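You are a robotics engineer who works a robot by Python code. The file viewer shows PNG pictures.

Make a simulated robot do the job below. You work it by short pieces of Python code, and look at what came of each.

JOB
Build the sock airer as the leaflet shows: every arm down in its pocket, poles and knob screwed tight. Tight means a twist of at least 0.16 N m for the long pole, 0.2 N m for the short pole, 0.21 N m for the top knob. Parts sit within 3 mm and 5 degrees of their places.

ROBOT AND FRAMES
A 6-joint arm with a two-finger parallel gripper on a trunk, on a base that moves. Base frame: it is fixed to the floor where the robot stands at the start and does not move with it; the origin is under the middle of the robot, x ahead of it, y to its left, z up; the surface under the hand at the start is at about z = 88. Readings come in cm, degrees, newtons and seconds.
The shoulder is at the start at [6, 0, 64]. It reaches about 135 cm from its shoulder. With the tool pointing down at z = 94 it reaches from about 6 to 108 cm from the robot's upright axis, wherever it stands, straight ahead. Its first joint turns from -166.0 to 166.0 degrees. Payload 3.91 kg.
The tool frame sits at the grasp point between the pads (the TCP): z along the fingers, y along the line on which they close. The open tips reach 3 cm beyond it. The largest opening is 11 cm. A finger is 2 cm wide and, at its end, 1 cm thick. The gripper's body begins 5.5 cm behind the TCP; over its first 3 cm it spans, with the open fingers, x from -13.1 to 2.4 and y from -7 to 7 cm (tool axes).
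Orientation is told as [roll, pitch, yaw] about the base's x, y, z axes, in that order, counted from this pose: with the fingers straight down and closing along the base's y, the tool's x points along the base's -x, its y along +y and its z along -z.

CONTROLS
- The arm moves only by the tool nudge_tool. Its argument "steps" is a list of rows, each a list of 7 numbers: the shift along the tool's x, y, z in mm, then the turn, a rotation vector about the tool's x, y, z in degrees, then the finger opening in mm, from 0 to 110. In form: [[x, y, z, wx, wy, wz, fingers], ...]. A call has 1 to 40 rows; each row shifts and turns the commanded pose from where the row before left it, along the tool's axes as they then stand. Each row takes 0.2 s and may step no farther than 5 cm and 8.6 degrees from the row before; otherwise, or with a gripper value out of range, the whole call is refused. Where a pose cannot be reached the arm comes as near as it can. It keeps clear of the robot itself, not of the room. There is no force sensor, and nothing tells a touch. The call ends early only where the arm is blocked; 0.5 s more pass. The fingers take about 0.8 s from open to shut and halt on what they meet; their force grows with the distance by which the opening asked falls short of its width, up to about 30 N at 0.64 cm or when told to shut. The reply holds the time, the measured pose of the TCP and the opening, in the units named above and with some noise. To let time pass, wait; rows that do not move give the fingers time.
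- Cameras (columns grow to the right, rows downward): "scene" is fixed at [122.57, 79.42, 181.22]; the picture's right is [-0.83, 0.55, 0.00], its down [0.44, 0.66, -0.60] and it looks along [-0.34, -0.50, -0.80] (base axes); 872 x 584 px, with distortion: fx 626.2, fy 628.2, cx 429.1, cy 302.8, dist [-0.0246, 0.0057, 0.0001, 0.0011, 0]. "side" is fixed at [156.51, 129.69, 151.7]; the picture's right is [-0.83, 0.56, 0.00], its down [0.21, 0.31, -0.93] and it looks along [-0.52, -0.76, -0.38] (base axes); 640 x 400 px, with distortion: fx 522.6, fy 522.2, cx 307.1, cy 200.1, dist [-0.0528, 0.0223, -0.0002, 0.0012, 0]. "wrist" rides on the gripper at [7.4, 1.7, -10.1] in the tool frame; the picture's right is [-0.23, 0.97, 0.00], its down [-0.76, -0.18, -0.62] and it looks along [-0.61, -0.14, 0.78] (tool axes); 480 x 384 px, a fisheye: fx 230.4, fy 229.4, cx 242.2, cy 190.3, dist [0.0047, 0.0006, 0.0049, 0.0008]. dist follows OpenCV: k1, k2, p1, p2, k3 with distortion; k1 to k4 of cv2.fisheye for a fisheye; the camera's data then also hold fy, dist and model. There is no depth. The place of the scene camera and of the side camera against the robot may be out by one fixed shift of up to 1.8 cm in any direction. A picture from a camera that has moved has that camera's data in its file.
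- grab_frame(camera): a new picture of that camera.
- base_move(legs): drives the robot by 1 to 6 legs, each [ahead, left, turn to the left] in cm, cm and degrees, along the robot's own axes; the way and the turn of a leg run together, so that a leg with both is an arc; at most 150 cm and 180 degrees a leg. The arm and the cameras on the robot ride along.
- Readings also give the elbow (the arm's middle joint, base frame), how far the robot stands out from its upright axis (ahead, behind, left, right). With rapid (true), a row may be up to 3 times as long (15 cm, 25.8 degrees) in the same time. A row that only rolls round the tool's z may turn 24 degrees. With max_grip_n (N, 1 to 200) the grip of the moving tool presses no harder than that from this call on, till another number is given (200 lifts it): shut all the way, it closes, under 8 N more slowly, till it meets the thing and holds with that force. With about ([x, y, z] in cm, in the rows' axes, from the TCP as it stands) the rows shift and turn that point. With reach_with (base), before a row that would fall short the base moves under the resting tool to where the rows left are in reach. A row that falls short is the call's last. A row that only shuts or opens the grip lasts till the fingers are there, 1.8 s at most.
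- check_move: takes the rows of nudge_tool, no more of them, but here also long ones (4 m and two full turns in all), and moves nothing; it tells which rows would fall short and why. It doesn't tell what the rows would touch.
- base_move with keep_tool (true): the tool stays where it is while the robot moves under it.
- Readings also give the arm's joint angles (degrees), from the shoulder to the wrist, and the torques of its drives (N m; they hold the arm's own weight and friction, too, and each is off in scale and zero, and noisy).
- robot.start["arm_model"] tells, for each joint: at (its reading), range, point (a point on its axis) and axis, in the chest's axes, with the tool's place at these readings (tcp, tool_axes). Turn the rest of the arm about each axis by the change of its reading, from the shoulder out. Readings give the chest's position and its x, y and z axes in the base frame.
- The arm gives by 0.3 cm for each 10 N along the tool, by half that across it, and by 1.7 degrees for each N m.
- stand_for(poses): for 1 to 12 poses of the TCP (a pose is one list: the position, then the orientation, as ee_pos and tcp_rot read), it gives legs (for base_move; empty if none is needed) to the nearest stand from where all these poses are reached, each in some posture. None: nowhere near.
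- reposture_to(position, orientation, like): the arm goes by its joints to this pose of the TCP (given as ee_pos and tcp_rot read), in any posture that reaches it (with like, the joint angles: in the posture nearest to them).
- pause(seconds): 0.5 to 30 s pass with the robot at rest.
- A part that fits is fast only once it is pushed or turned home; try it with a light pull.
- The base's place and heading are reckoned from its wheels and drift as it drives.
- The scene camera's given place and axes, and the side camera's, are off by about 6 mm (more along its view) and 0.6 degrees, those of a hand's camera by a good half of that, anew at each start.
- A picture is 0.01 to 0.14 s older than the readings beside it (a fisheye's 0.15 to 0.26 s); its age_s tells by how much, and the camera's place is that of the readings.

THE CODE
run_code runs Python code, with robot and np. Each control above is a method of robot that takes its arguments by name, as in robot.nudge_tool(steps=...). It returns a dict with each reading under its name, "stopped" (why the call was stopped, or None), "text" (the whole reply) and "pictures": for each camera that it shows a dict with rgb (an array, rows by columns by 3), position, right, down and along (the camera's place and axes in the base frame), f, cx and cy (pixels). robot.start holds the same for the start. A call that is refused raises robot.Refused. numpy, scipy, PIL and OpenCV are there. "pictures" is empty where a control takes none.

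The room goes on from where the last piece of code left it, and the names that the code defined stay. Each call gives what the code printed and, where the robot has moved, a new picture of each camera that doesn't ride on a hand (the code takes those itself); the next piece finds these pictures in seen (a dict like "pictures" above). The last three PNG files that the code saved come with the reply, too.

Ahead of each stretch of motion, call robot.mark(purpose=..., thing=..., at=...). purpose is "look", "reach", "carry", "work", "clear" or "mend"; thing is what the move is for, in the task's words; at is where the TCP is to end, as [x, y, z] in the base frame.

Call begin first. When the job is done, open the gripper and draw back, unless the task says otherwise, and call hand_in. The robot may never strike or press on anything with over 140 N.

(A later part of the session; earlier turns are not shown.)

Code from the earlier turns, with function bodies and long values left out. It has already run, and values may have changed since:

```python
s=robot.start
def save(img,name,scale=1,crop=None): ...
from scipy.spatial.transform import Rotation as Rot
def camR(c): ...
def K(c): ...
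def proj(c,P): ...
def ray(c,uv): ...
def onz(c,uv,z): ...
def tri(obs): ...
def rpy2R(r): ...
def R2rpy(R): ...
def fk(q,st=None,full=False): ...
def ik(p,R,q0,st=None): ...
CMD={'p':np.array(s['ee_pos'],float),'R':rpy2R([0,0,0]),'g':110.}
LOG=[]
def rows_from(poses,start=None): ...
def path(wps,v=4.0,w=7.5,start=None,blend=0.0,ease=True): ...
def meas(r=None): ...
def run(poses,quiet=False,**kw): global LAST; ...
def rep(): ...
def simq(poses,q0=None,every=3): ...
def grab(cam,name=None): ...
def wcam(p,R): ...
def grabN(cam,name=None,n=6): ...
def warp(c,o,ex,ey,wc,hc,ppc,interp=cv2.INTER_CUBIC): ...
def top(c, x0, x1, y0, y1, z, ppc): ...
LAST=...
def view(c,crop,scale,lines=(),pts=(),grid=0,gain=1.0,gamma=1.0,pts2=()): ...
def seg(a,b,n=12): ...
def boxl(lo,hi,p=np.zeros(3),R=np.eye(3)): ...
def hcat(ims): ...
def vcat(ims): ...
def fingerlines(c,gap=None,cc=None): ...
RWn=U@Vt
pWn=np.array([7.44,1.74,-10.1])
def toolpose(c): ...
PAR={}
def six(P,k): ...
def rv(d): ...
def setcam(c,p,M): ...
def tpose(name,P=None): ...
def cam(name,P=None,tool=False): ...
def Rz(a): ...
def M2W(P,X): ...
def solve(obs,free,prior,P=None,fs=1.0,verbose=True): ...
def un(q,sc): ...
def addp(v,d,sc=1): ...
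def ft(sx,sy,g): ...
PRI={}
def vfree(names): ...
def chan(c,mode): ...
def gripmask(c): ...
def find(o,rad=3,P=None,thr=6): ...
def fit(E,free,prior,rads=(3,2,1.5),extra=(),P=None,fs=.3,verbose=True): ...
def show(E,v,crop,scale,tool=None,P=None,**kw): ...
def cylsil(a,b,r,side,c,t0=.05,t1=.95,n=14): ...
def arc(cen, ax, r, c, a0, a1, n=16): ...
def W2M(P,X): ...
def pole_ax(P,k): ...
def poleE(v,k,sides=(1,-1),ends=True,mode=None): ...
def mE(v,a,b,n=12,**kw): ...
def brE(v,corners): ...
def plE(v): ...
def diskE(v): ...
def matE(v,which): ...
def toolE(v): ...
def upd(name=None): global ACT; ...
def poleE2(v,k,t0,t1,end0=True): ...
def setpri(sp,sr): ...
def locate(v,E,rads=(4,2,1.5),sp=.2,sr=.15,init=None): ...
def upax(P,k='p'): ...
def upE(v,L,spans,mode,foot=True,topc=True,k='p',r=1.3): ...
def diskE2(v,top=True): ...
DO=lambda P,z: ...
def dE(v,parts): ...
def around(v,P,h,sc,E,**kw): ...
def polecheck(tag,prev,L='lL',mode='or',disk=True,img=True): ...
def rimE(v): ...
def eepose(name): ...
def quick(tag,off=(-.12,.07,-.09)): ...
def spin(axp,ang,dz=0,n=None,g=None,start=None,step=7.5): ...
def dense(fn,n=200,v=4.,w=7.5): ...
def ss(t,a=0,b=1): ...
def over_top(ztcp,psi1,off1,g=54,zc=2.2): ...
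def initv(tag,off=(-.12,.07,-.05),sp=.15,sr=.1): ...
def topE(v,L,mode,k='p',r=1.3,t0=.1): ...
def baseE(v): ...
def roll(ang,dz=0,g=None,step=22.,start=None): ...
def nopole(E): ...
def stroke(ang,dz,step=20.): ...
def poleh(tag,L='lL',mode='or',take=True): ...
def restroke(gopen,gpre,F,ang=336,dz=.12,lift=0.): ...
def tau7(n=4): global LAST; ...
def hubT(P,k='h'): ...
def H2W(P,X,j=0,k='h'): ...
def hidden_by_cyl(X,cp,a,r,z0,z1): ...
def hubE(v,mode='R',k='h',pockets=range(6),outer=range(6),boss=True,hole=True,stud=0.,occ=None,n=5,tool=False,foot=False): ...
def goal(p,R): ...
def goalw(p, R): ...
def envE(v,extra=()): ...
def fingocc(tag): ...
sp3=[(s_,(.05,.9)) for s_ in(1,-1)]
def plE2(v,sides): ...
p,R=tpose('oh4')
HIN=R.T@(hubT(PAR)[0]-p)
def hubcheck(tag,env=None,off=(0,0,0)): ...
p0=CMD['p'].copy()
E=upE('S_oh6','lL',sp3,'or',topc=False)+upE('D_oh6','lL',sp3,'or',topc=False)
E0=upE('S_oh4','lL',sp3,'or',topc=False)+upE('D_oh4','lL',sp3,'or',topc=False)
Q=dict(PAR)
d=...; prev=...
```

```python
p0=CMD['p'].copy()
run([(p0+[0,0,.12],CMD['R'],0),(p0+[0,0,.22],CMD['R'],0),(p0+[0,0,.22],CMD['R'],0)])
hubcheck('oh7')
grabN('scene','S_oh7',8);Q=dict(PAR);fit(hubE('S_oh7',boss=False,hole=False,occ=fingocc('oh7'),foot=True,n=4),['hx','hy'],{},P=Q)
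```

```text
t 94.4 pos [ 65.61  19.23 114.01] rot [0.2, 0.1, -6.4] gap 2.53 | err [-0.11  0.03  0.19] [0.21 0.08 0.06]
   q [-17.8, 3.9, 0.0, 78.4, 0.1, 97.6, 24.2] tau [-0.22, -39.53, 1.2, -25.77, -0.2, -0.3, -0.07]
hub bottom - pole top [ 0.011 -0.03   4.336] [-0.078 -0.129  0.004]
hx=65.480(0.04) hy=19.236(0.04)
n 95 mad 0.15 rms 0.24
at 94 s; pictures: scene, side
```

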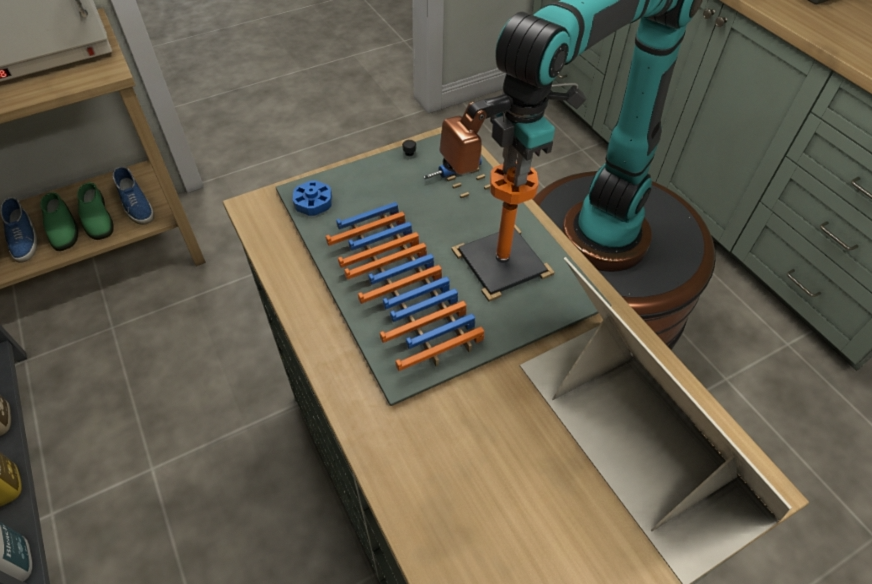

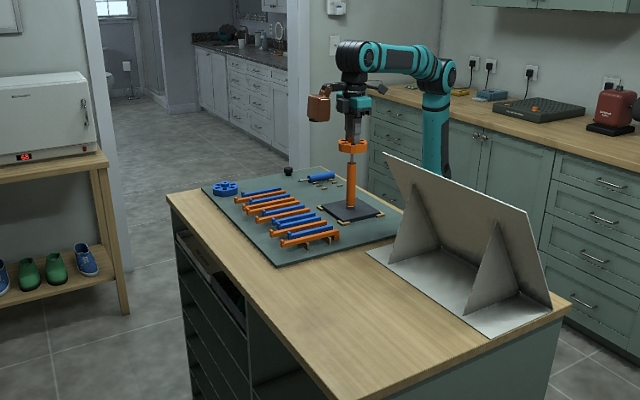

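```python
p0=CMD['p'].copy()
run([(p0+[0,0,z],CMD['R'],0) for z in(-.1,-.25,-.45)])
hubcheck('oh8')
```

```text
t 95.4 pos [ 65.7   19.21 113.41] rot [0.2, 0.1, -6.4] gap 2.53 | err [-0.02  0.01  0.04] [0.21 0.08 0.06]
   q [-17.8, 3.7, 0.0, 79.1, 0.1, 97.0, 24.2] tau [-1.15, -41.73, 1.6, -26.06, -0.03, -0.47, -0.19]
hub bottom - pole top [ 0.003 -0.025  3.936] [-0.176 -0.104  0.204]
at 95 s; pictures: scene, side
```

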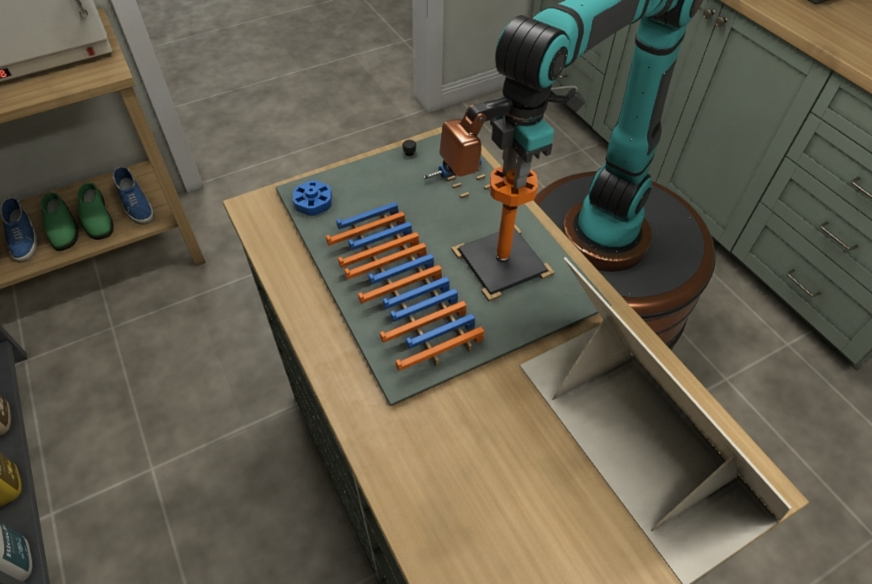

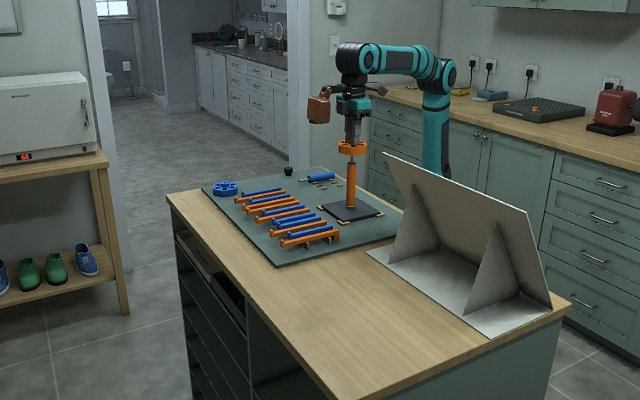

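```python
p0=CMD['p'].copy();R1=Rz(-1)@CMD['R']
run(path([(p0+[0,0,-1.1],R1,0)],v=.35))
if LAST['ee_pos'][2]-CMD['p'][2]<.42:
    run(path([(p0+[0,0,-3.94-.2],R1,0)],v=.7))
hubcheck('oh9')
save(view(cam('oh9'),(120,40,360,230),4),'a.png')
```

```text
t 96.5 pos [ 65.69  19.06 112.23] rot [0.2, 0.1, -7.4] gap 2.53 | err [-0.03 -0.14 -0.04] [0.21 0.07 0.06]
   q [-17.6, 3.6, 0.0, 80.4, 0.3, 95.9, 25.1] tau [-0.62, -40.85, 1.29, -25.5, -0.26, -0.37, -0.21]
t 98.0 pos [ 65.51  19.15 109.75] rot [0.3, -0.1, -7.4] gap 2.5 | err [-0.21 -0.05  0.52] [ 0.28 -0.14  0.06]
   q [-17.7, 3.0, 0.0, 83.8, 0.3, 92.8, 25.1] tau [1.33, -32.47, 1.73, -17.56, -0.5, 0.72, -0.06]
hub bottom - pole top [-0.052 -0.054  0.223] [-0.051 -0.08   0.151]
at 98 s; pictures: scene, side, a.png
```

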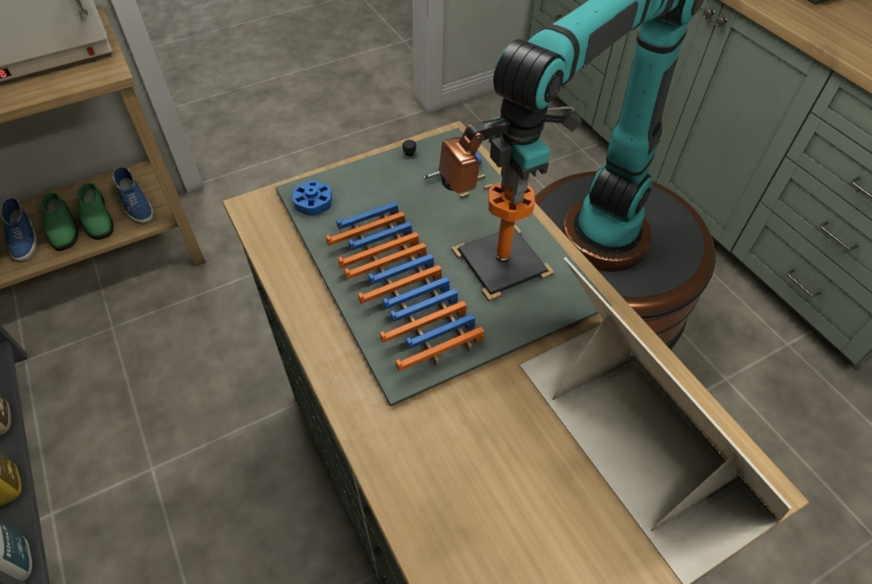

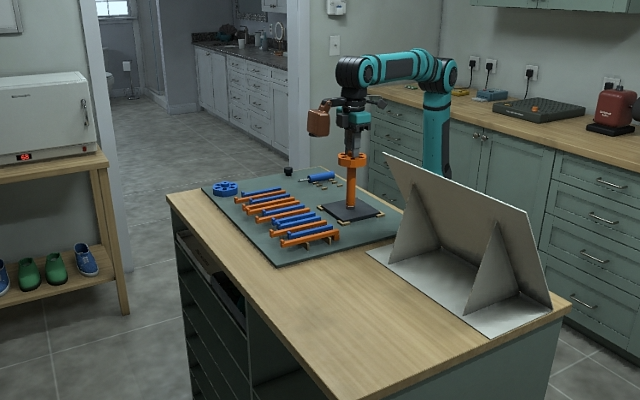

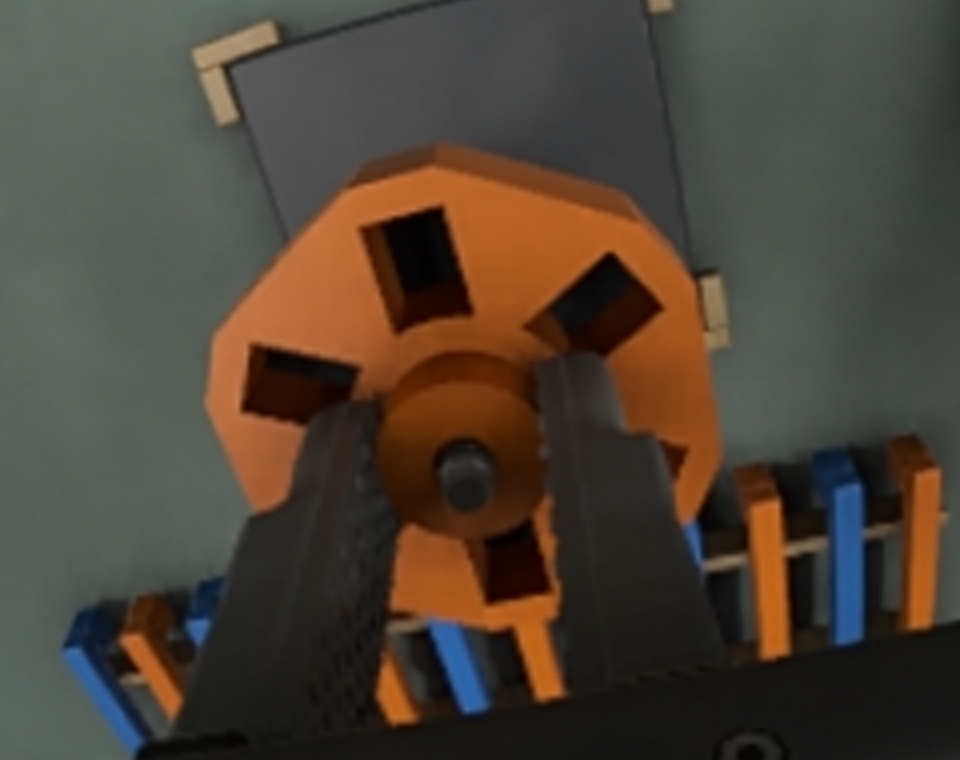

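```python
robot.mark(purpose='clear',thing='orange hub',at=[65.5,19.1,114])
run([(CMD['p']+[0,0,.3],CMD['R'],0)],quiet=True);run([(CMD['p'],CMD['R'],46)])
hubcheck('oh10');grabN('scene','S_oh10',8);grabN('side','D_oh10',8)
PAR['hyaw']=-7
Eh=hubE('oh10',outer=[1,2,3,4,5],hole=False,stud=.9)
fit(Eh,['hx','hy','hz','hyaw'],PRI,rads=(4,2,1.5))
save(hcat([view(cam('lp4'),(240,20,420,100),5,gamma=.6),view(cam('oh1'),(290,135,400,215),5,gamma=.6)]),'a.png')
save(hcat([view(cam('D_oh10'),(270,205,350,255),9,gamma=.8,grid=10),view(cam('S_oh10'),(390,300,495,375),7,gamma=.8,grid=10)]),'b.png')
```

```text
t 99.0 pos [ 65.49  19.19 109.72] rot [0.0, 0.0, -7.4] gap 4.62 | err [-0.23 -0.01  0.19] [-0.    0.    0.06]
   q [-17.9, 3.1, 0.0, 83.8, 0.1, 93.0, 25.3] tau [0.34, -34.45, 0.58, -23.75, -0.18, -0.41, -0.17]
hub bottom - pole top [-0.062  0.041  0.154] [-0.034 -0.015  0.112]
hx=65.502(0.02) hy=19.133(0.01) hz=106.740(0.04) hyaw=-6.033(0.24)
n 97 mad 0.13 rms 0.22
at 99 s; pictures: scene, side, a.png, b.png
```

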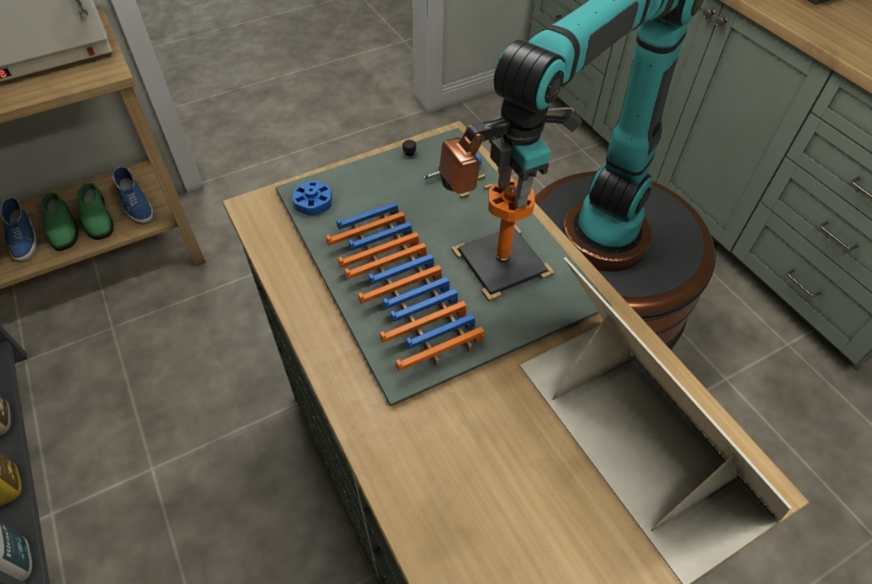

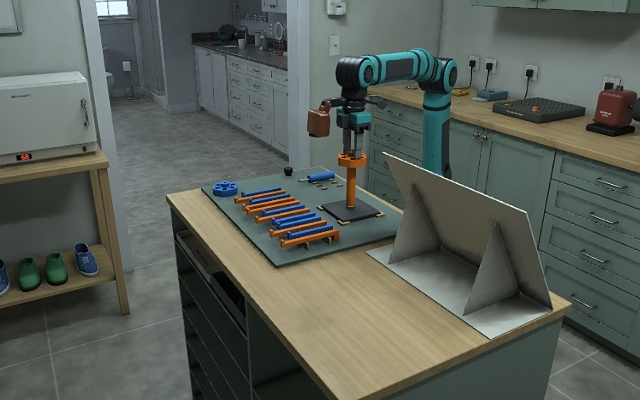

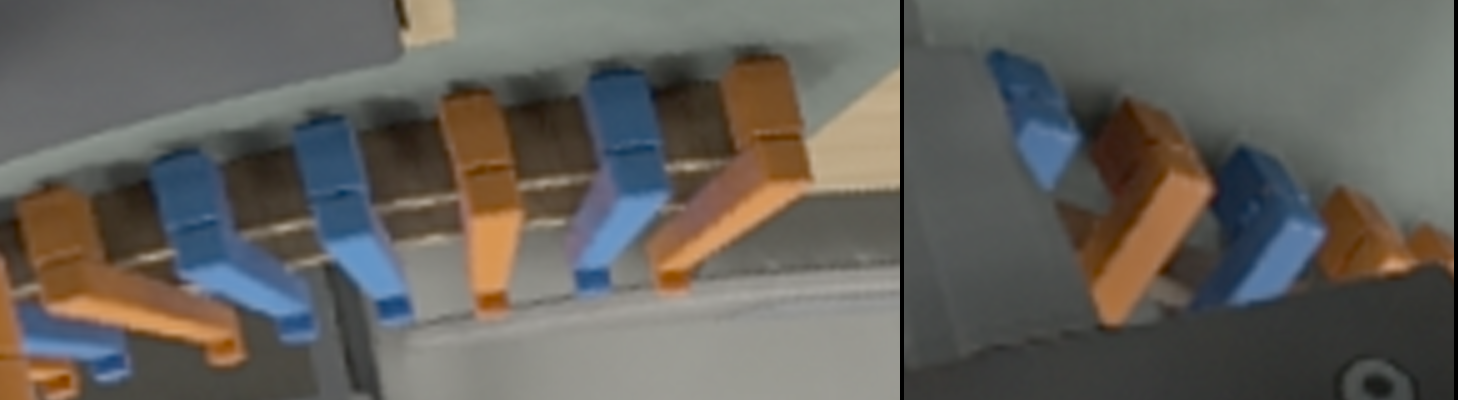

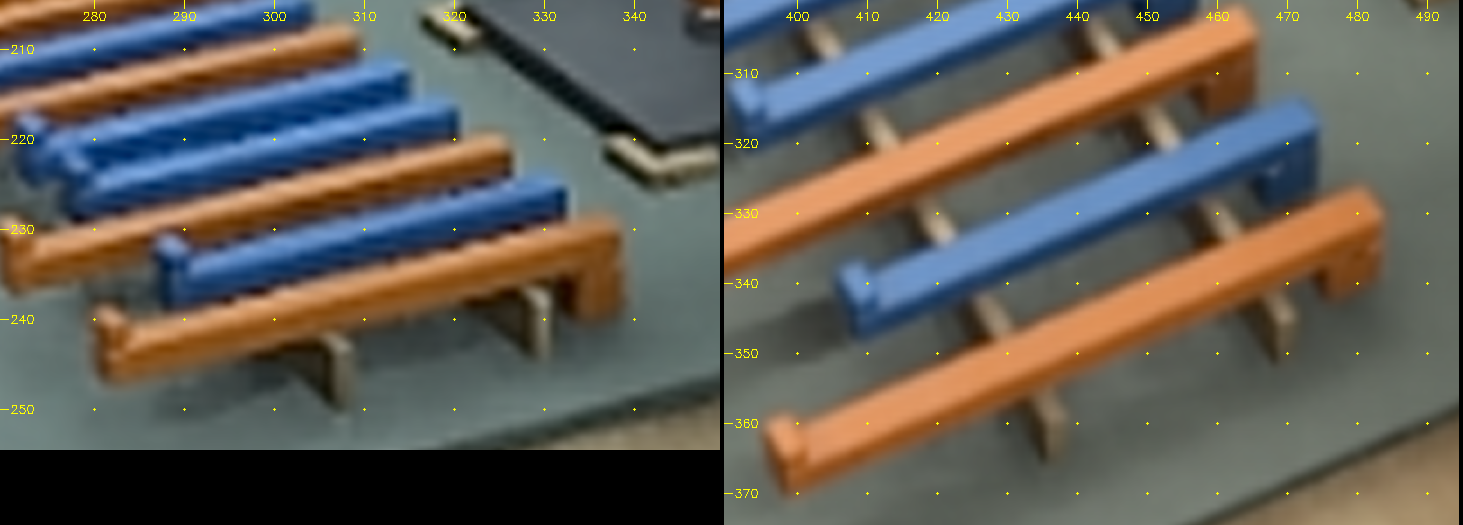

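```python
S=cam('S_oh10');D=cam('D_oh10');l4=cam('lp4')
A0,e=tri([(S,(482.3,328)),(D,(337.6,229.6)),(l4,(240+783/5-.4,20+181/5-.4))]);print(W2M(PAR,A0),e)
tp_=onz(S,[(397.3,361),(409,340),(398,209.5-6.0),(397,203.5),(336.5,219.5)],A0[2]);print(W2M(PAR,tp_))
COL='obobbobooboB'.lower()
m0=W2M(PAR,A0)[0]
PAR.update(aw=.6,ah=1.2,tl=1.6,td=1.9,Lo=16.3,Lb=13.,az=A0[2],tw=.6)
for i in range(12):PAR.update({f'a{i}x':m0[0],f'a{i}y':m0[1]-3.2*i,f'a{i}t':0.})
def armT(P,i):
    if i=='H':return np.array([P['Hx'],P['Hy'],P['Hz']]),Rz(P['Ht'])@rv([P['Hr'],P['Hp'],0])
    return M2W(P,(P[f'a{i}x'],P[f'a{i}y'],P['az']))[0],Rz(P['th']+P[f'a{i}t'])
def A2W(P,i,X):
    p,R=armT(P,i);return np.atleast_2d(X)@R.T+p
def armbox(P,i,L):
    p,R=armT(P,i)
    return boxl((0,-P['aw'],-P['ah']),(L,P['aw'],0),p,R)+boxl((0,-P['tw'],-P['ah']-P['td']),(P['tl'],P['tw'],-P['ah']),p,R)
LL=sum([armbox(PAR,i,PAR['L'+COL[i]]) for i in range(12)],[])
save(hcat([view(S,(320,195,495,380),4.5,LL),view(cam('oh4'),(130,125,360,240),3.2,LL)]),'a.png')
```

```text
[[12.606 13.697 92.206]] [0.5717381116222843, 0.20222740118999508, 1.0990291711282238]
[[ 28.73   13.157  92.206]
 [ 25.106  10.223  92.206]
 [ 12.378 -21.152  92.206]
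 [ 12.561 -21.246  92.206]
 [ 25.385 -22.619  92.206]]
at 99 s; pictures: a.png
```

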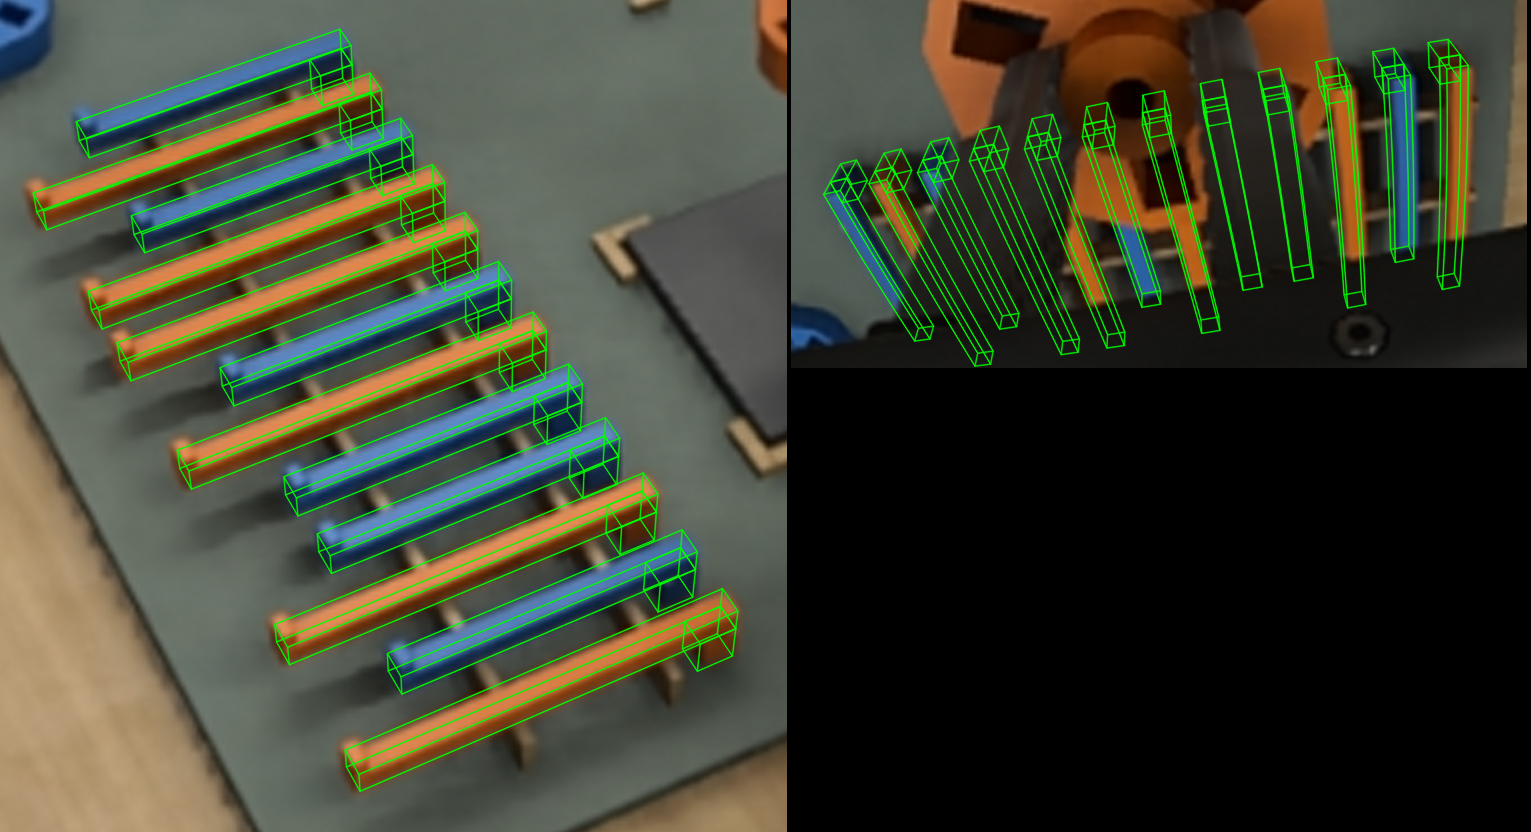

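```python
def armboxes(P,col):
    L=P['L'+col]
    return [((0,-P['aw'],-P['ah']),(L,P['aw'],0)),((0,-P['tw'],-P['ah']-P['td']),(P['tl'],P['tw'],-P['ah'])),((L-.6,-P['aw'],0),(L,P['aw'],.6))]
def raybox(o,D,lo,hi):
    with np.errstate(divide='ignore',invalid='ignore'):
        t0=(np.array(lo)-o)/D;t1=(np.array(hi)-o)/D
    tn=np.minimum(t0,t1).max(1);tf=np.maximum(t0,t1).min(1)
    return np.where((tf>=tn)&(tf>0),tn,np.inf)
def hit_arm(cp,X,i,col,grow=0.):
    p,R=armT(PAR,i);o=(cp-p)@R;D=(X-cp)@R
    return np.min([raybox(o,D,np.array(lo)-grow,np.array(hi)+grow) for lo,hi in armboxes(PAR,col)],0)
def armE(v,i,col,others=(),occ=None,xmax=99,tool=False,step=.6,crease=False,w=.5,mode=None):
    c=cam(v,tool=tool);p,R=armT(PAR,i);o=(c['position']-p)@R;E=[]
    for b,(lo,hi) in enumerate(armboxes(PAR,col)[:2]):
        for ax in range(3):
            a1,a2=[k for k in range(3) if k!=ax]
            for s1 in(0,1):
                for s2 in(0,1):
                    B=(lo,hi)
                    f1=(o[a1]-B[s1][a1])*(2*s1-1)>0;f2=(o[a2]-B[s2][a2])*(2*s2-1)>0
                    sil=f1!=f2
                    if not(sil or(crease and f1 and f2 and b==0 and ax!=2 and s2==1)):continue
                    if ax!=0 and b==0 and s1==1 and xmax<12:continue
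                    def f(P,b=b,ax=ax,a1=a1,a2=a2,s1=s1,s2=s2,n=max(4,int((min(hi[ax],xmax)-lo[ax])/step))):
                        B=armboxes(P,col)[b];A=np.zeros(3);A[a1]=B[s1][a1];A[a2]=B[s2][a2];C=A.copy()
                        A[ax]=B[0][ax]+.2;C[ax]=min(B[1][ax],xmax)-.2
                        return A2W(P,i,seg(A,C,n))
                    out=np.zeros(3);out[a1]=2*s1-1;out[a2]=2*s2-1
                    if sil:
                        e=np.zeros(3);e[ax]=1;mid=(f(PAR).mean(0)-p)@R;nn=np.cross(e,mid-o);nn/=np.linalg.norm(nn);out=nn*np.sign(nn@out)
                    def vis(X,uv,c,out=out,sil=sil):
                        p,R=armT(PAR,i);cp=c['position'];ok=np.ones(len(X),bool)
                        if sil:ok&=~np.isfinite(hit_arm(cp,X+R@out*.08,i,col))&~np.isfinite(hit_arm(cp,X+R@out*.2,i,col))
                        for j in others:
                            t=hit_arm(cp,X,j,COL[j],.15);ok&=~(t<1)
                            if COL[j]==col:ok&=~np.isfinite(t)
                        if occ:ok&=~occ(X,uv,c)
                        return ok
                    E.append(dict(v=v,f=f,vis=vis,tool=tool,name=f'a{i}'+('bt'[b])+'xyz'[ax]+f'{s1}{s2}'+('' if sil else 'c'),mode=(mode or('or' if col=='o' else 'bl')) if sil else('R' if col=='o' else 'B'),w=w if sil else w*.6,thr=8 if sil else 6))
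    return E
def hubocc(h):
    def occ(X,uv,c):
        return hidden_by_cyl(X,c['position'],h,4.5,h[2]-2.1,h[2]+.1)|hidden_by_cyl(X,c['position'],h,1.6,91,h[2]+2.2)
    return occ
def poleocc(X,uv,c): return hidden_by_cyl(X,c['position'],np.array([65.4,19.3,0]),1.8,92,109)
PAR['az']+=.3
for i in range(12):PAR[f'a{i}y']-=.1
EA=[];present=list(range(12))
for i in range(12):
    oth=[j for j in(i-2,i-1,i+1,i+2) if 0<=j<12]
    EA+=armE('S_oh10',i,COL[i],oth,step=1.2)
    EA+=armE('oh4',i,COL[i],oth,occ=hubocc(np.array([65.39,19.34,111.28])),step=1.2)
    EA+=armE('lp4',i,COL[i],oth,occ=poleocc,xmax=8,step=1.2)
    EA+=armE('W0',i,COL[i],oth,xmax=5,step=1.2)+armE('lp10',i,COL[i],oth,xmax=5,occ=poleocc,step=1.2)
EA+=armE('D_oh10',0,'o',[1])
fa=[f'a{i}{k}' for i in range(12) for k in'xyt']
for i in range(12):PRI[f'a{i}t']=(0,.5)
use=fit(EA,fa+'az aw ah tl td tw Lo Lb'.split(),PRI,rads=(3,2,1.5))
save(vcat([show(EA,'lp4',(125,20,420,130),5,gamma=.7),hcat([show(EA,'S_oh10',(385,270,495,380),5),show(EA,'oh4',(290,130,360,215),6)])]),'a.png')
```

```text
a0x=12.632(0.03) a0y=13.831(0.03) a0t=0.310(0.23) a1x=12.624(0.04) a1y=10.619(0.03) a1t=0.294(0.29) a2x=12.603(0.05) a2y=7.389(0.02) a2t=0.283(0.25) a3x=12.632(0.05) a3y=4.188(0.02) a3t=0.115(0.33) a4x=12.639(0.04) a4y=0.995(0.03) a4t=0.328(0.34) a5x=12.659(0.04) a5y=-2.158(0.03) a5t=0.072(0.28) a6x=12.643(0.05) a6y=-5.316(0.04) a6t=-0.176(0.34) a7x=12.673(0.04) a7y=-8.524(0.04) a7t=-0.065(0.30) a8x=12.672(0.04) a8y=-11.737(0.03) a8t=0.042(0.30) a9x=12.684(0.04) a9y=-14.977(0.03) a9t=0.109(0.40) a10x=12.668(0.04) a10y=-18.189(0.03) a10t=0.221(0.32) a11x=12.716(0.04) a11y=-21.356(0.04) a11t=0.144(0.40) az=92.399(0.02) aw=0.535(0.01) ah=0.997(0.04) tl=1.354(0.04) td=1.724(0.03) tw=0.614(0.01) Lo=16.457(0.03) Lb=12.911(0.04)
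n 1199 mad 0.21 rms 0.45
at 99 s; pictures: a.png
```

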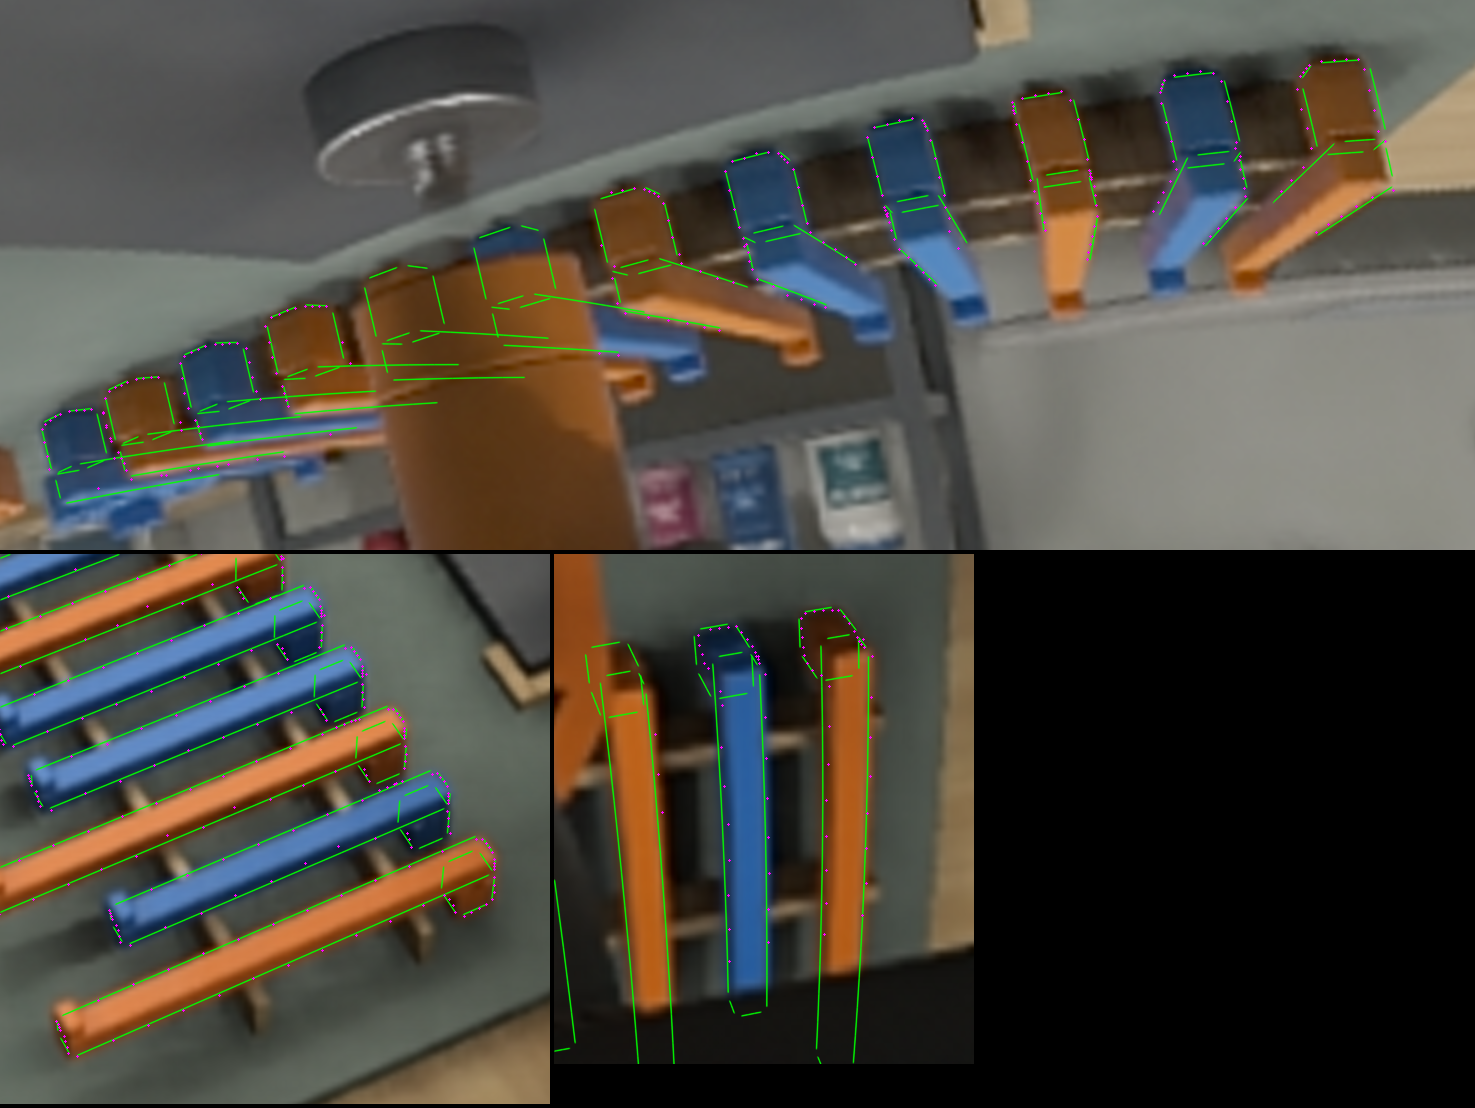

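```python
for cm,r in LOG[:5]+LOG[13:17]+LOG[-15:]:
    print(r['t'],(np.array(r['ee_pos'])-cm['p']).round(2),r['chest position'],r['chest axes'][2][:2],r['chest axes'][0][1],r['robot x, y, heading'],(fk(r['joint angles'],r)[0]-cm['p']).round(2))
```

```text
4.2 [-0.28 -0.14  0.08] [6.11, 0.24, 64.02] [0.0023, 0.0022] 0.0001 [-0.24, 0.11, 0.0] [-0.73 -0.08  0.31]
5.5 [-0.29 -0.03  0.36] [6.12, 0.21, 64.02] [0.0025, 0.0018] 0.0002 [-0.24, 0.11, 0.0] [-0.56  0.    0.55]
8.8 [-0.04 -0.24  0.34] [6.23, 0.07, 63.87] [0.003, 0.0007] 0.0 [-0.24, 0.11, 0.0] [-0.34 -0.17  0.43]
12.8 [ 0.15 -0.32  0.22] [6.23, 0.02, 63.87] [0.003, -0.0001] -0.0001 [-0.24, 0.11, 0.0] [-0.06 -0.39  0.35]
14.1 [-0.07 -0.23  0.11] [6.23, 0.02, 63.87] [0.0029, -0.0001] 0.0 [-0.24, 0.11, 0.0] [-0.21 -0.27  0.31]
24.8 [-0.19 -0.01  0.03] [6.26, 0.15, 63.92] [0.003, 0.0014] 0.0001 [-0.24, 0.11, 0.0] [-0.33  0.01  0.31]
28.0 [-0.1   0.1   0.22] [6.27, 0.1, 63.92] [0.0031, 0.0007] 0.0 [-0.24, 0.11, 0.0] [-0.24  0.04  0.41]
30.5 [-0.09 -0.07  0.14] [6.27, 0.11, 63.92] [0.0031, 0.0007] 0.0 [-0.24, 0.11, 0.0] [-0.31 -0.08  0.32]
31.4 [-0.13 -0.12  0.23] [6.27, 0.1, 63.92] [0.0031, 0.0007] 0.0 [-0.24, 0.11, 0.0] [-0.3  -0.11  0.42]
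78.0 [-0.16 -0.02  0.17] [6.24, 0.09, 63.8] [0.0028, 0.0008] 0.0001 [-0.25, 0.11, 0.0] [-0.29  0.02  0.33]
81.1 [-0.01 -0.04  0.21] [6.28, 0.08, 63.8] [0.0032, 0.0007] -0.0002 [-0.24, 0.11, 0.0] [-0.19 -0.    0.2 ]
84.3 [-0.24 -0.23  0.31] [6.2, 0.03, 63.91] [0.0037, -0.0004] -0.0001 [-0.24, 0.11, 0.0] [-0.54 -0.08  0.5 ]
86.1 [-0.1   0.03  0.16] [6.2, 0.03, 63.9] [0.0038, -0.0004] 0.0 [-0.24, 0.11, 0.0] [-0.42  0.05  0.34]
86.8 [-0.1  -0.15  0.29] [6.2, 0.03, 63.9] [0.0038, -0.0005] 0.0 [-0.24, 0.11, 0.0] [-0.41 -0.09  0.39]
87.4 [-0.08 -0.14  0.33] [6.21, 0.03, 63.9] [0.0039, -0.0005] 0.0 [-0.24, 0.11, 0.0] [-0.33 -0.1   0.35]
91.0 [-0.25  0.15 -0.02] [6.17, 0.08, 63.89] [0.0032, 0.0007] 0.0001 [-0.24, 0.11, 0.0] [-0.46  0.11  0.17]
92.2 [-0.06 -0.16  0.59] [6.13, 0.08, 63.89] [0.0027, 0.0006] 0.0 [-0.24, 0.11, 0.0] [-0.51 -0.08  0.81]
93.4 [-0.13 -0.35  0.44] [6.14, 0.06, 63.89] [0.0028, 0.0004] -0.0001 [-0.24, 0.11, 0.0] [-0.42 -0.22  0.58]
94.4 [-0.11  0.03  0.19] [6.17, 0.09, 63.89] [0.0032, 0.0007] 0.0001 [-0.24, 0.11, 0.0] [-0.38 -0.01  0.33]
95.4 [-0.02  0.01  0.04] [6.17, 0.09, 63.89] [0.0033, 0.0007] 0.0 [-0.24, 0.11, 0.0] [-0.44 -0.04  0.33]
96.5 [-0.03 -0.14 -0.04] [6.17, 0.09, 63.89] [0.0033, 0.0008] 0.0 [-0.24, 0.11, 0.0] [-0.31 -0.15  0.32]
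98.0 [-0.21 -0.05  0.52] [6.15, 0.09, 63.89] [0.0029, 0.0007] 0.0 [-0.24, 0.11, 0.0] [-0.45 -0.07  0.82]
98.5 [-0.18 -0.03  0.21] [6.15, 0.09, 63.89] [0.003, 0.0007] 0.0 [-0.24, 0.11, 0.0] [-0.44  0.01  0.5 ]
99.0 [-0.23 -0.01  0.19] [6.15, 0.08, 63.89] [0.0029, 0.0007] -0.0001 [-0.24, 0.11, 0.0] [-0.48  0.05  0.41]
at 99 s; pictures: none, as the robot has not moved
```

```python
def cyl(r,z0,z1,p,R,n=20,cx=0,cy=0):
    a=np.linspace(0,2*np.pi,n)
    return [np.c_[cx+r*np.cos(a),cy+r*np.sin(a),np.full(n,z)]@R.T+p for z in(z0,z1)]
def gripper_lines(p,R,gap):
    h=gap/2;L=[]
    L+=boxl((-2.4,-6.3,-9.9),(2.4,6.3,-5.5),p,R)
    L+=[(l,(255,0,0)) for l in boxl((-13.1,-3.3,-12.2),(-9.2,3.3,-4.7),p,R)]
    L+=[(l,(0,255,255)) for l in cyl(3.3,-10.3,-13.5,p,R)+cyl(3.8,-13.5,-16.5,p,R)]
    L+=[(l,(255,255,0)) for l in boxl((-1.2,-1.2,-2.4),(1.2,1.2,0),p+R@pWn,R@RWn)]
    return L
ims=[]
for a_,b_,t in(('S2','D2','base1'),('S_t6','D_t6',None),('S_t5','D_t5',None)):
    if t:p,R=tpose(t)
    else:
        r=[l[1] for l in LOG if abs(l[1]['t']-(70.0 if a_=='S_t6' else 63.6))<.01][0];p,R=meas(r)
    L=gripper_lines(p,R,3)
    ims.append(vcat([around(a_,p+[0,0,9],65,3.9,[],lines=L,gamma=.7),around(b_,p+[0,0,9],45,5.6,[],lines=L,gamma=.7)]))
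save(hcat(ims),'a.png')
```

```text
at 99 s; pictures: a.png
```

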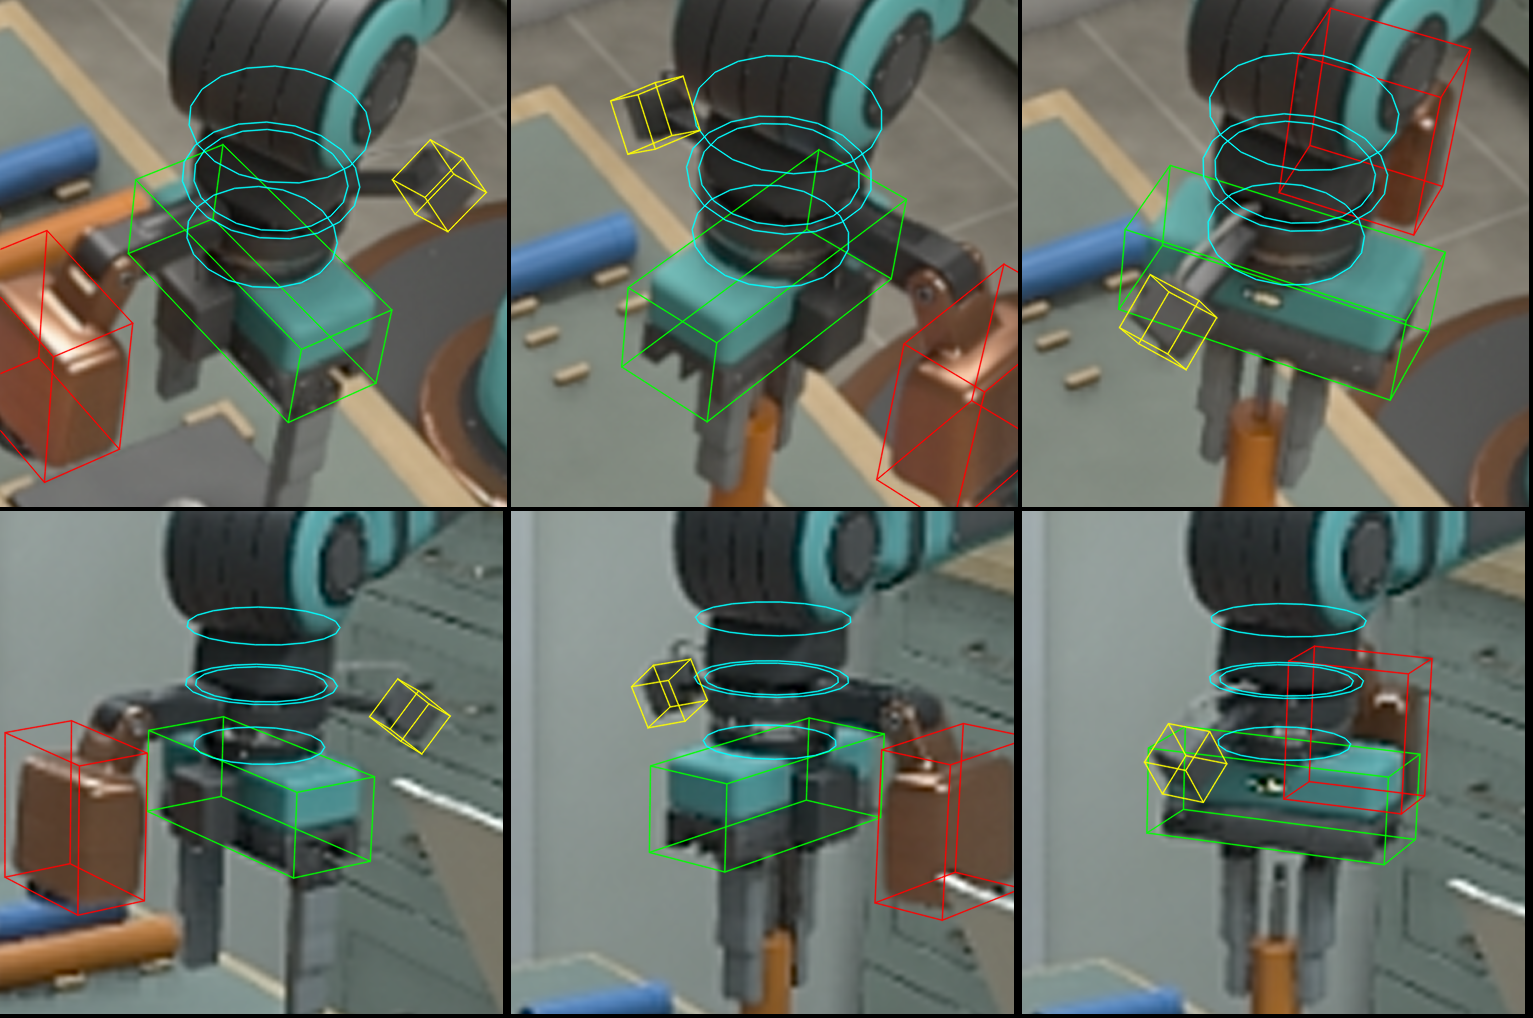

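```python
def boxpts(lo,hi,st=.6):
    ax=[np.linspace(a,b,max(2,int(np.ceil(abs(b-a)/st))+1)) for a,b in zip(lo,hi)]
    G=np.stack(np.meshgrid(*ax,indexing='ij'),-1);m=np.zeros(G.shape[:3],bool)
    m[[0,-1]]=1;m[:,[0,-1]]=1;m[:,:,[0,-1]]=1
    return G[m]
def cylpts(r,z0,z1,st=.7):
    a=np.linspace(0,2*np.pi,int(2*np.pi*r/st)+1);z=np.linspace(z0,z1,int(abs(z1-z0)/st)+2)
    A,Z=np.meshgrid(a,z);return np.c_[r*np.cos(A).ravel(),r*np.sin(A).ravel(),Z.ravel()]
Rb=Rz(13)
GP={'body':np.r_[boxpts((-2.3,-6.0,-9.8),(2.3,6.0,-5.5)),boxpts((-4.6,-1.7,-9.8),(-2.3,1.7,-5.8))],
 'box':np.r_[boxpts((-13.1,-3.2,-12),(-9.2,3.2,-5.2)),boxpts((-12.8,-1.5,-5.3),(-10,1.5,-4.6)),boxpts((-11,-1.2,-15.3),(-3,1.2,-12))],
 'flange':np.r_[cylpts(3.3,-9.9,-13.5),cylpts(3.6,-13.5,-16.5),cylpts(5.6,-16.3,-25,1.)],
 'cam':np.r_[boxpts((-1.2,-1.2,-2.4),(1.2,1.2,0))@RWn.T+pWn,boxpts((3,-.6,-14.6),(8,.6,-11))@Rb.T]}
def fingpts(gap):
    h=gap/20;F=np.r_[boxpts((-1,h,.8),(1,h+1,3),.5),boxpts((-1.15,h,-5.5),(1.15,h+1.8,.8))]
    return np.r_[F,F*[1,-1,1]]
def sdbox(X,lo,hi,p=np.zeros(3),R=np.eye(3)):
    Y=(X-p)@R;c=(np.array(lo)+hi)/2;h=(np.array(hi)-lo)/2;q=np.abs(Y-c)-h
    return np.linalg.norm(np.maximum(q,0),axis=1)+np.minimum(q.max(1),0)
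def sdcyl(X,a,r,z0,z1):
    q=np.c_[np.linalg.norm(X[:,:2]-a[:2],axis=1)-r,np.abs(X[:,2]-(z0+z1)/2)-(z1-z0)/2]
    return np.linalg.norm(np.maximum(q,0),axis=1)+np.minimum(q.max(1),0)
PAR.update(aw=.58,ah=1.15,tl=1.55,td=1.7,tw=.6,az=92.45)
HUB={'o':dict(p=np.array([PAR['hx'],PAR['hy'],PAR['hz']]),yaw=PAR['hyaw'])}
FIT={'o':{},'b':{}};RACK=list(range(12));LOOSE={'short':1,'bhub':1,'knob':1}
lf0=np.array([57.65,41.1,89.2]);lu=np.array([72.85,39.8,114.2])-lf0;lv=np.array([3.25,40.5,0]);lv/=np.linalg.norm(lv);lu/=np.linalg.norm(lu);ln=np.cross(lv,lu);ln/=np.linalg.norm(ln);LR=np.c_[lv,np.cross(ln,lv),ln]
def slot(col,j):
    h=HUB[col];R=Rz(h['yaw']+60*j);return h['p']+R@[PAR['r0']+.05,0,1.2],R
def env(skip=None):
    O={'mat':lambda X:X[:,2]-89.3,'leaflet':lambda X:np.minimum(sdbox(X,(-.3,-1,-.5),(41,29.6,.8),lf0,LR),sdbox(X,(57,44,88),(80,82,107))+np.where((X-lf0)@ln<0,99,0)),
       'plate':lambda X:sdbox(X,(-7.4,-7.4,88),(7.4,7.4,90.7),M2W(PAR,(0,0,0))[0],Rz(PAR['th']))}
    for col,h in HUB.items():
        O['hub'+col]=lambda X,h=h:np.minimum(np.minimum(sdcyl(X,h['p'],4.25,h['p'][2]-2.05,h['p'][2]),sdcyl(X,h['p'],1.33,90,h['p'][2]+1.2)),sdcyl(X,h['p'],.4,90,h['p'][2]+2.2))
        for j in FIT[col]:
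            p,R=slot(col,j);L=PAR['L'+col]
            O[f'fit{col}{j}']=lambda X,p=p,R=R,L=L:np.minimum(sdbox(X,(0,-.6,-1.2),(L,.6,0),p,R),sdbox(X,(L-.7,-.6,0),(L,.6,.65),p,R))
    if 'stem' in HUB.get('o',{}):O['stem']=lambda X:np.minimum(sdcyl(X,HUB['o']['p'],1.33,100,HUB['o']['stem']),sdcyl(X,HUB['o']['p'],.4,100,HUB['o']['stem']+4.2))
    for i in RACK:
        if i==skip:continue
        p,R=armT(PAR,i);L=PAR['L'+COL[i]]
        O[f'rack{i}']=lambda X,p=p,R=R,L=L:np.minimum(sdbox(X,(0,-.6,-2.9),(L,.6,0),p,R),sdbox(X,(L-.7,-.6,0),(L,.6,.65),p,R))
    if LOOSE.get('short'):O['short']=lambda X:sdbox(X,(-10.5,-29,88),(3.3,-26.2,92),M2W(PAR,(0,0,0))[0],Rz(PAR['th']))
    if LOOSE.get('bhub'):O['bhub']=lambda X:sdcyl(X,np.array([88.7,-16.8,0]),4.4,88,92.7)
    if LOOSE.get('knob'):O['knob']=lambda X:sdcyl(X,np.array([63.1,-18.5,0]),1.7,88,92.4)
    return O
def clearance(poses,held=None,skip=None,thr=1.5,start=None,sub=2,off=np.zeros(3)):
    O=env(skip);res={};prev=start or (CMD['p'],CMD['R'],CMD['g'])
    for k,(p1,R1,g1) in enumerate(poses):
        for t in np.arange(1,sub+1)/sub:
            p=prev[0]+(p1-prev[0])*t+off;R=prev[1]@Rot.from_rotvec(Rot.from_matrix(prev[1].T@R1).as_rotvec()*t).as_matrix()
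            parts=dict(GP);parts['fing']=fingpts(max(g1,12))
            if held is not None:parts['held']=held
            for n,X in parts.items():
                Y=X@R.T+p
                for m,f in O.items():
                    if f(Y.mean(0,keepdims=True))[0]>14:continue
                    d=f(Y).min()
                    if d<thr and d<res.get((n,m),(9,))[0]:res[(n,m)]=(round(float(d),2),k)
        prev=(p1,R1,g1)
    print('clear',len(poses),'rows:',{f'{a}-{b}':v for (a,b),v in sorted(res.items(),key=lambda x:x[1])})
    return res
def curve(fn,v=4.,w=8.,n=120,ein=(.5,),eout=(.7,.4,.15)):
    S=[fn(t) for t in np.linspace(0,1,n)]
    P=np.array([x[0] for x in S]);rr=Rot.from_matrix(np.array([x[1] for x in S]))
    ds=np.maximum(np.linalg.norm(np.diff(P,axis=0),axis=1)/v,np.degrees((rr[:-1].inv()*rr[1:]).magnitude())/w)+1e-9
    sA=np.r_[0,np.cumsum(ds)];L=sA[-1]
    m=max(0,int(np.ceil(L-sum(ein)-sum(eout))));wt=np.r_[ein,np.ones(m),eout]
    return [fn(float(np.interp(x,sA,np.linspace(0,1,n)))) for x in np.cumsum(wt)/wt.sum()*L]
def spline(keys,**kw):
    # keys: (p,[roll,pitch,yaw unwrapped],g); a smooth B-spline with these as control points
    from scipy.interpolate import BSpline
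    C=np.array([np.r_[p,r,g] for p,r,g in keys],float);k=min(2,len(C)-1)
    t=np.r_[np.zeros(k),np.linspace(0,1,len(C)-k+1),np.ones(k)];sp_=BSpline(t,C,k)
    def fn(u):
        x=sp_(u);return x[:3],rpy2R(x[3:6]),float(np.clip(x[6],0,110))
    return curve(fn,**kw)
def here():
    r=R2rpy(CMD['R']);q=LAST['joint angles'];y=-q[0]-q[6];r[2]+=360*round((y-r[2])/360)
    return (CMD['p'].copy(),r,CMD['g'])
def grasp_pose(i,ax,pitch,depth=1.08):
    # depth: lowest finger corner below the bar's top
    p,R=armT(PAR,i);yaw=PAR['th']+PAR[f'a{i}t'];Rg=rpy2R([0,pitch,yaw]);s_,c_=np.sin(np.radians(pitch)),np.cos(np.radians(pitch))
    tip=p+R@[ax,0,-depth+abs(s_)];return tip-Rg[:,2]*3,np.array([0,pitch,yaw])
def heldpts(col,pin,Rin):
    return np.concatenate([boxpts(lo,hi) for lo,hi in armboxes(PAR,col)])@Rin.T+pin
OFF=np.array([-.15,-.08,.2])
pg,rg=grasp_pose(5,2.0,15);print(pg,rg)
h=here()
pl=spline([h,(h[0]+[0,0,5.5],h[1],40),(np.r_[pg[:2]-[2,-1],115.],rg*[1,.5,1],30),(pg+[2,0,10]-OFF,rg,26),(pg+[0,0,4]-OFF,rg,26),(pg-OFF,rg,26)])
clearance(pl,skip=5,off=OFF);simq(pl,every=30)
```

```text
[80.627 15.267 94.527] [ 0.    15.    -6.392]
clear 12 rows: {'fing-rack6': (0.26, 10), 'fing-rack4': (0.26, 11), 'fing-hubo': (0.85, 0)}
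0 [ 65.9  19.1 111.4] [ 0.  0. -7.] [-18.   4.   0.  81.   0.  95.  25.] 0.0
11 [80.8 15.3 94.3] [ 0. 15. -6.] [-10.  22.   0.  76.   4.  96.  17.] 0.0
at 99 s; pictures: none, as the robot has not moved
```

```python
pg,rg=grasp_pose(5,2.0,15);ph=pg+[0,0,2.2]
pl=spline([h,(h[0]+[0,0,5.5],h[1],40),(np.r_[pg[:2]-[2,-1],115.],rg*[1,.5,1],30),(pg+[2,0,10]-OFF,rg,22),(pg+[0,0,5]-OFF,rg,22),(ph-OFF,rg,22)])
clearance(pl,skip=5,off=OFF)
robot.mark(purpose='reach',thing='orange arm',at=pg.round(1).tolist())
run(pl)
def rackE(v,i,xmax=9,rng=2,crease=False):
    E=[]
    for j in RACK:
        if abs(j-i)<=rng:E+=armE(v,j,COL[j],[k for k in RACK if k!=j and abs(k-j)<=2],xmax=xmax,crease=crease)
    return E
grabN('wrist','a1h',6);fr=initv('a1h',(0,0,0))
E=rackE('a1h',5,rng=4)+brE('a1h',[(1,1),(1,-1)])
use=fit(E,fr,PRI,rads=(4,2,1.5));upd('a1h');print(six(PAR,'v_a1h_'),ACT[0]-ph)
save(show(E,'a1h',(60,20,420,230),4,gamma=.8),'a.png')
```

```text
clear 11 rows: {'fing-hubo': (0.85, 0), 'fing-rack4': (1.21, 10), 'fing-rack6': (1.21, 10)}
t 101.9 pos [80.82 15.42 96.78] rot [0.1, 15.0, -6.3] gap 2.2 | err [0.043 0.073 0.253] [ 0.1  -0.01  0.07]
   q [-10.5, 21.3, 0.0, 74.1, 4.3, 98.6, 16.9] tau [0.17, -63.47, 1.67, -25.74, 0.15, 0.02, -0.26]

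n 270 mad 0.48 rms 0.7
[-0.347 -0.059  0.101  0.024  0.002  0.249] [-0.154  0.094  0.155]
at 102 s; pictures: scene, side, a.png
```

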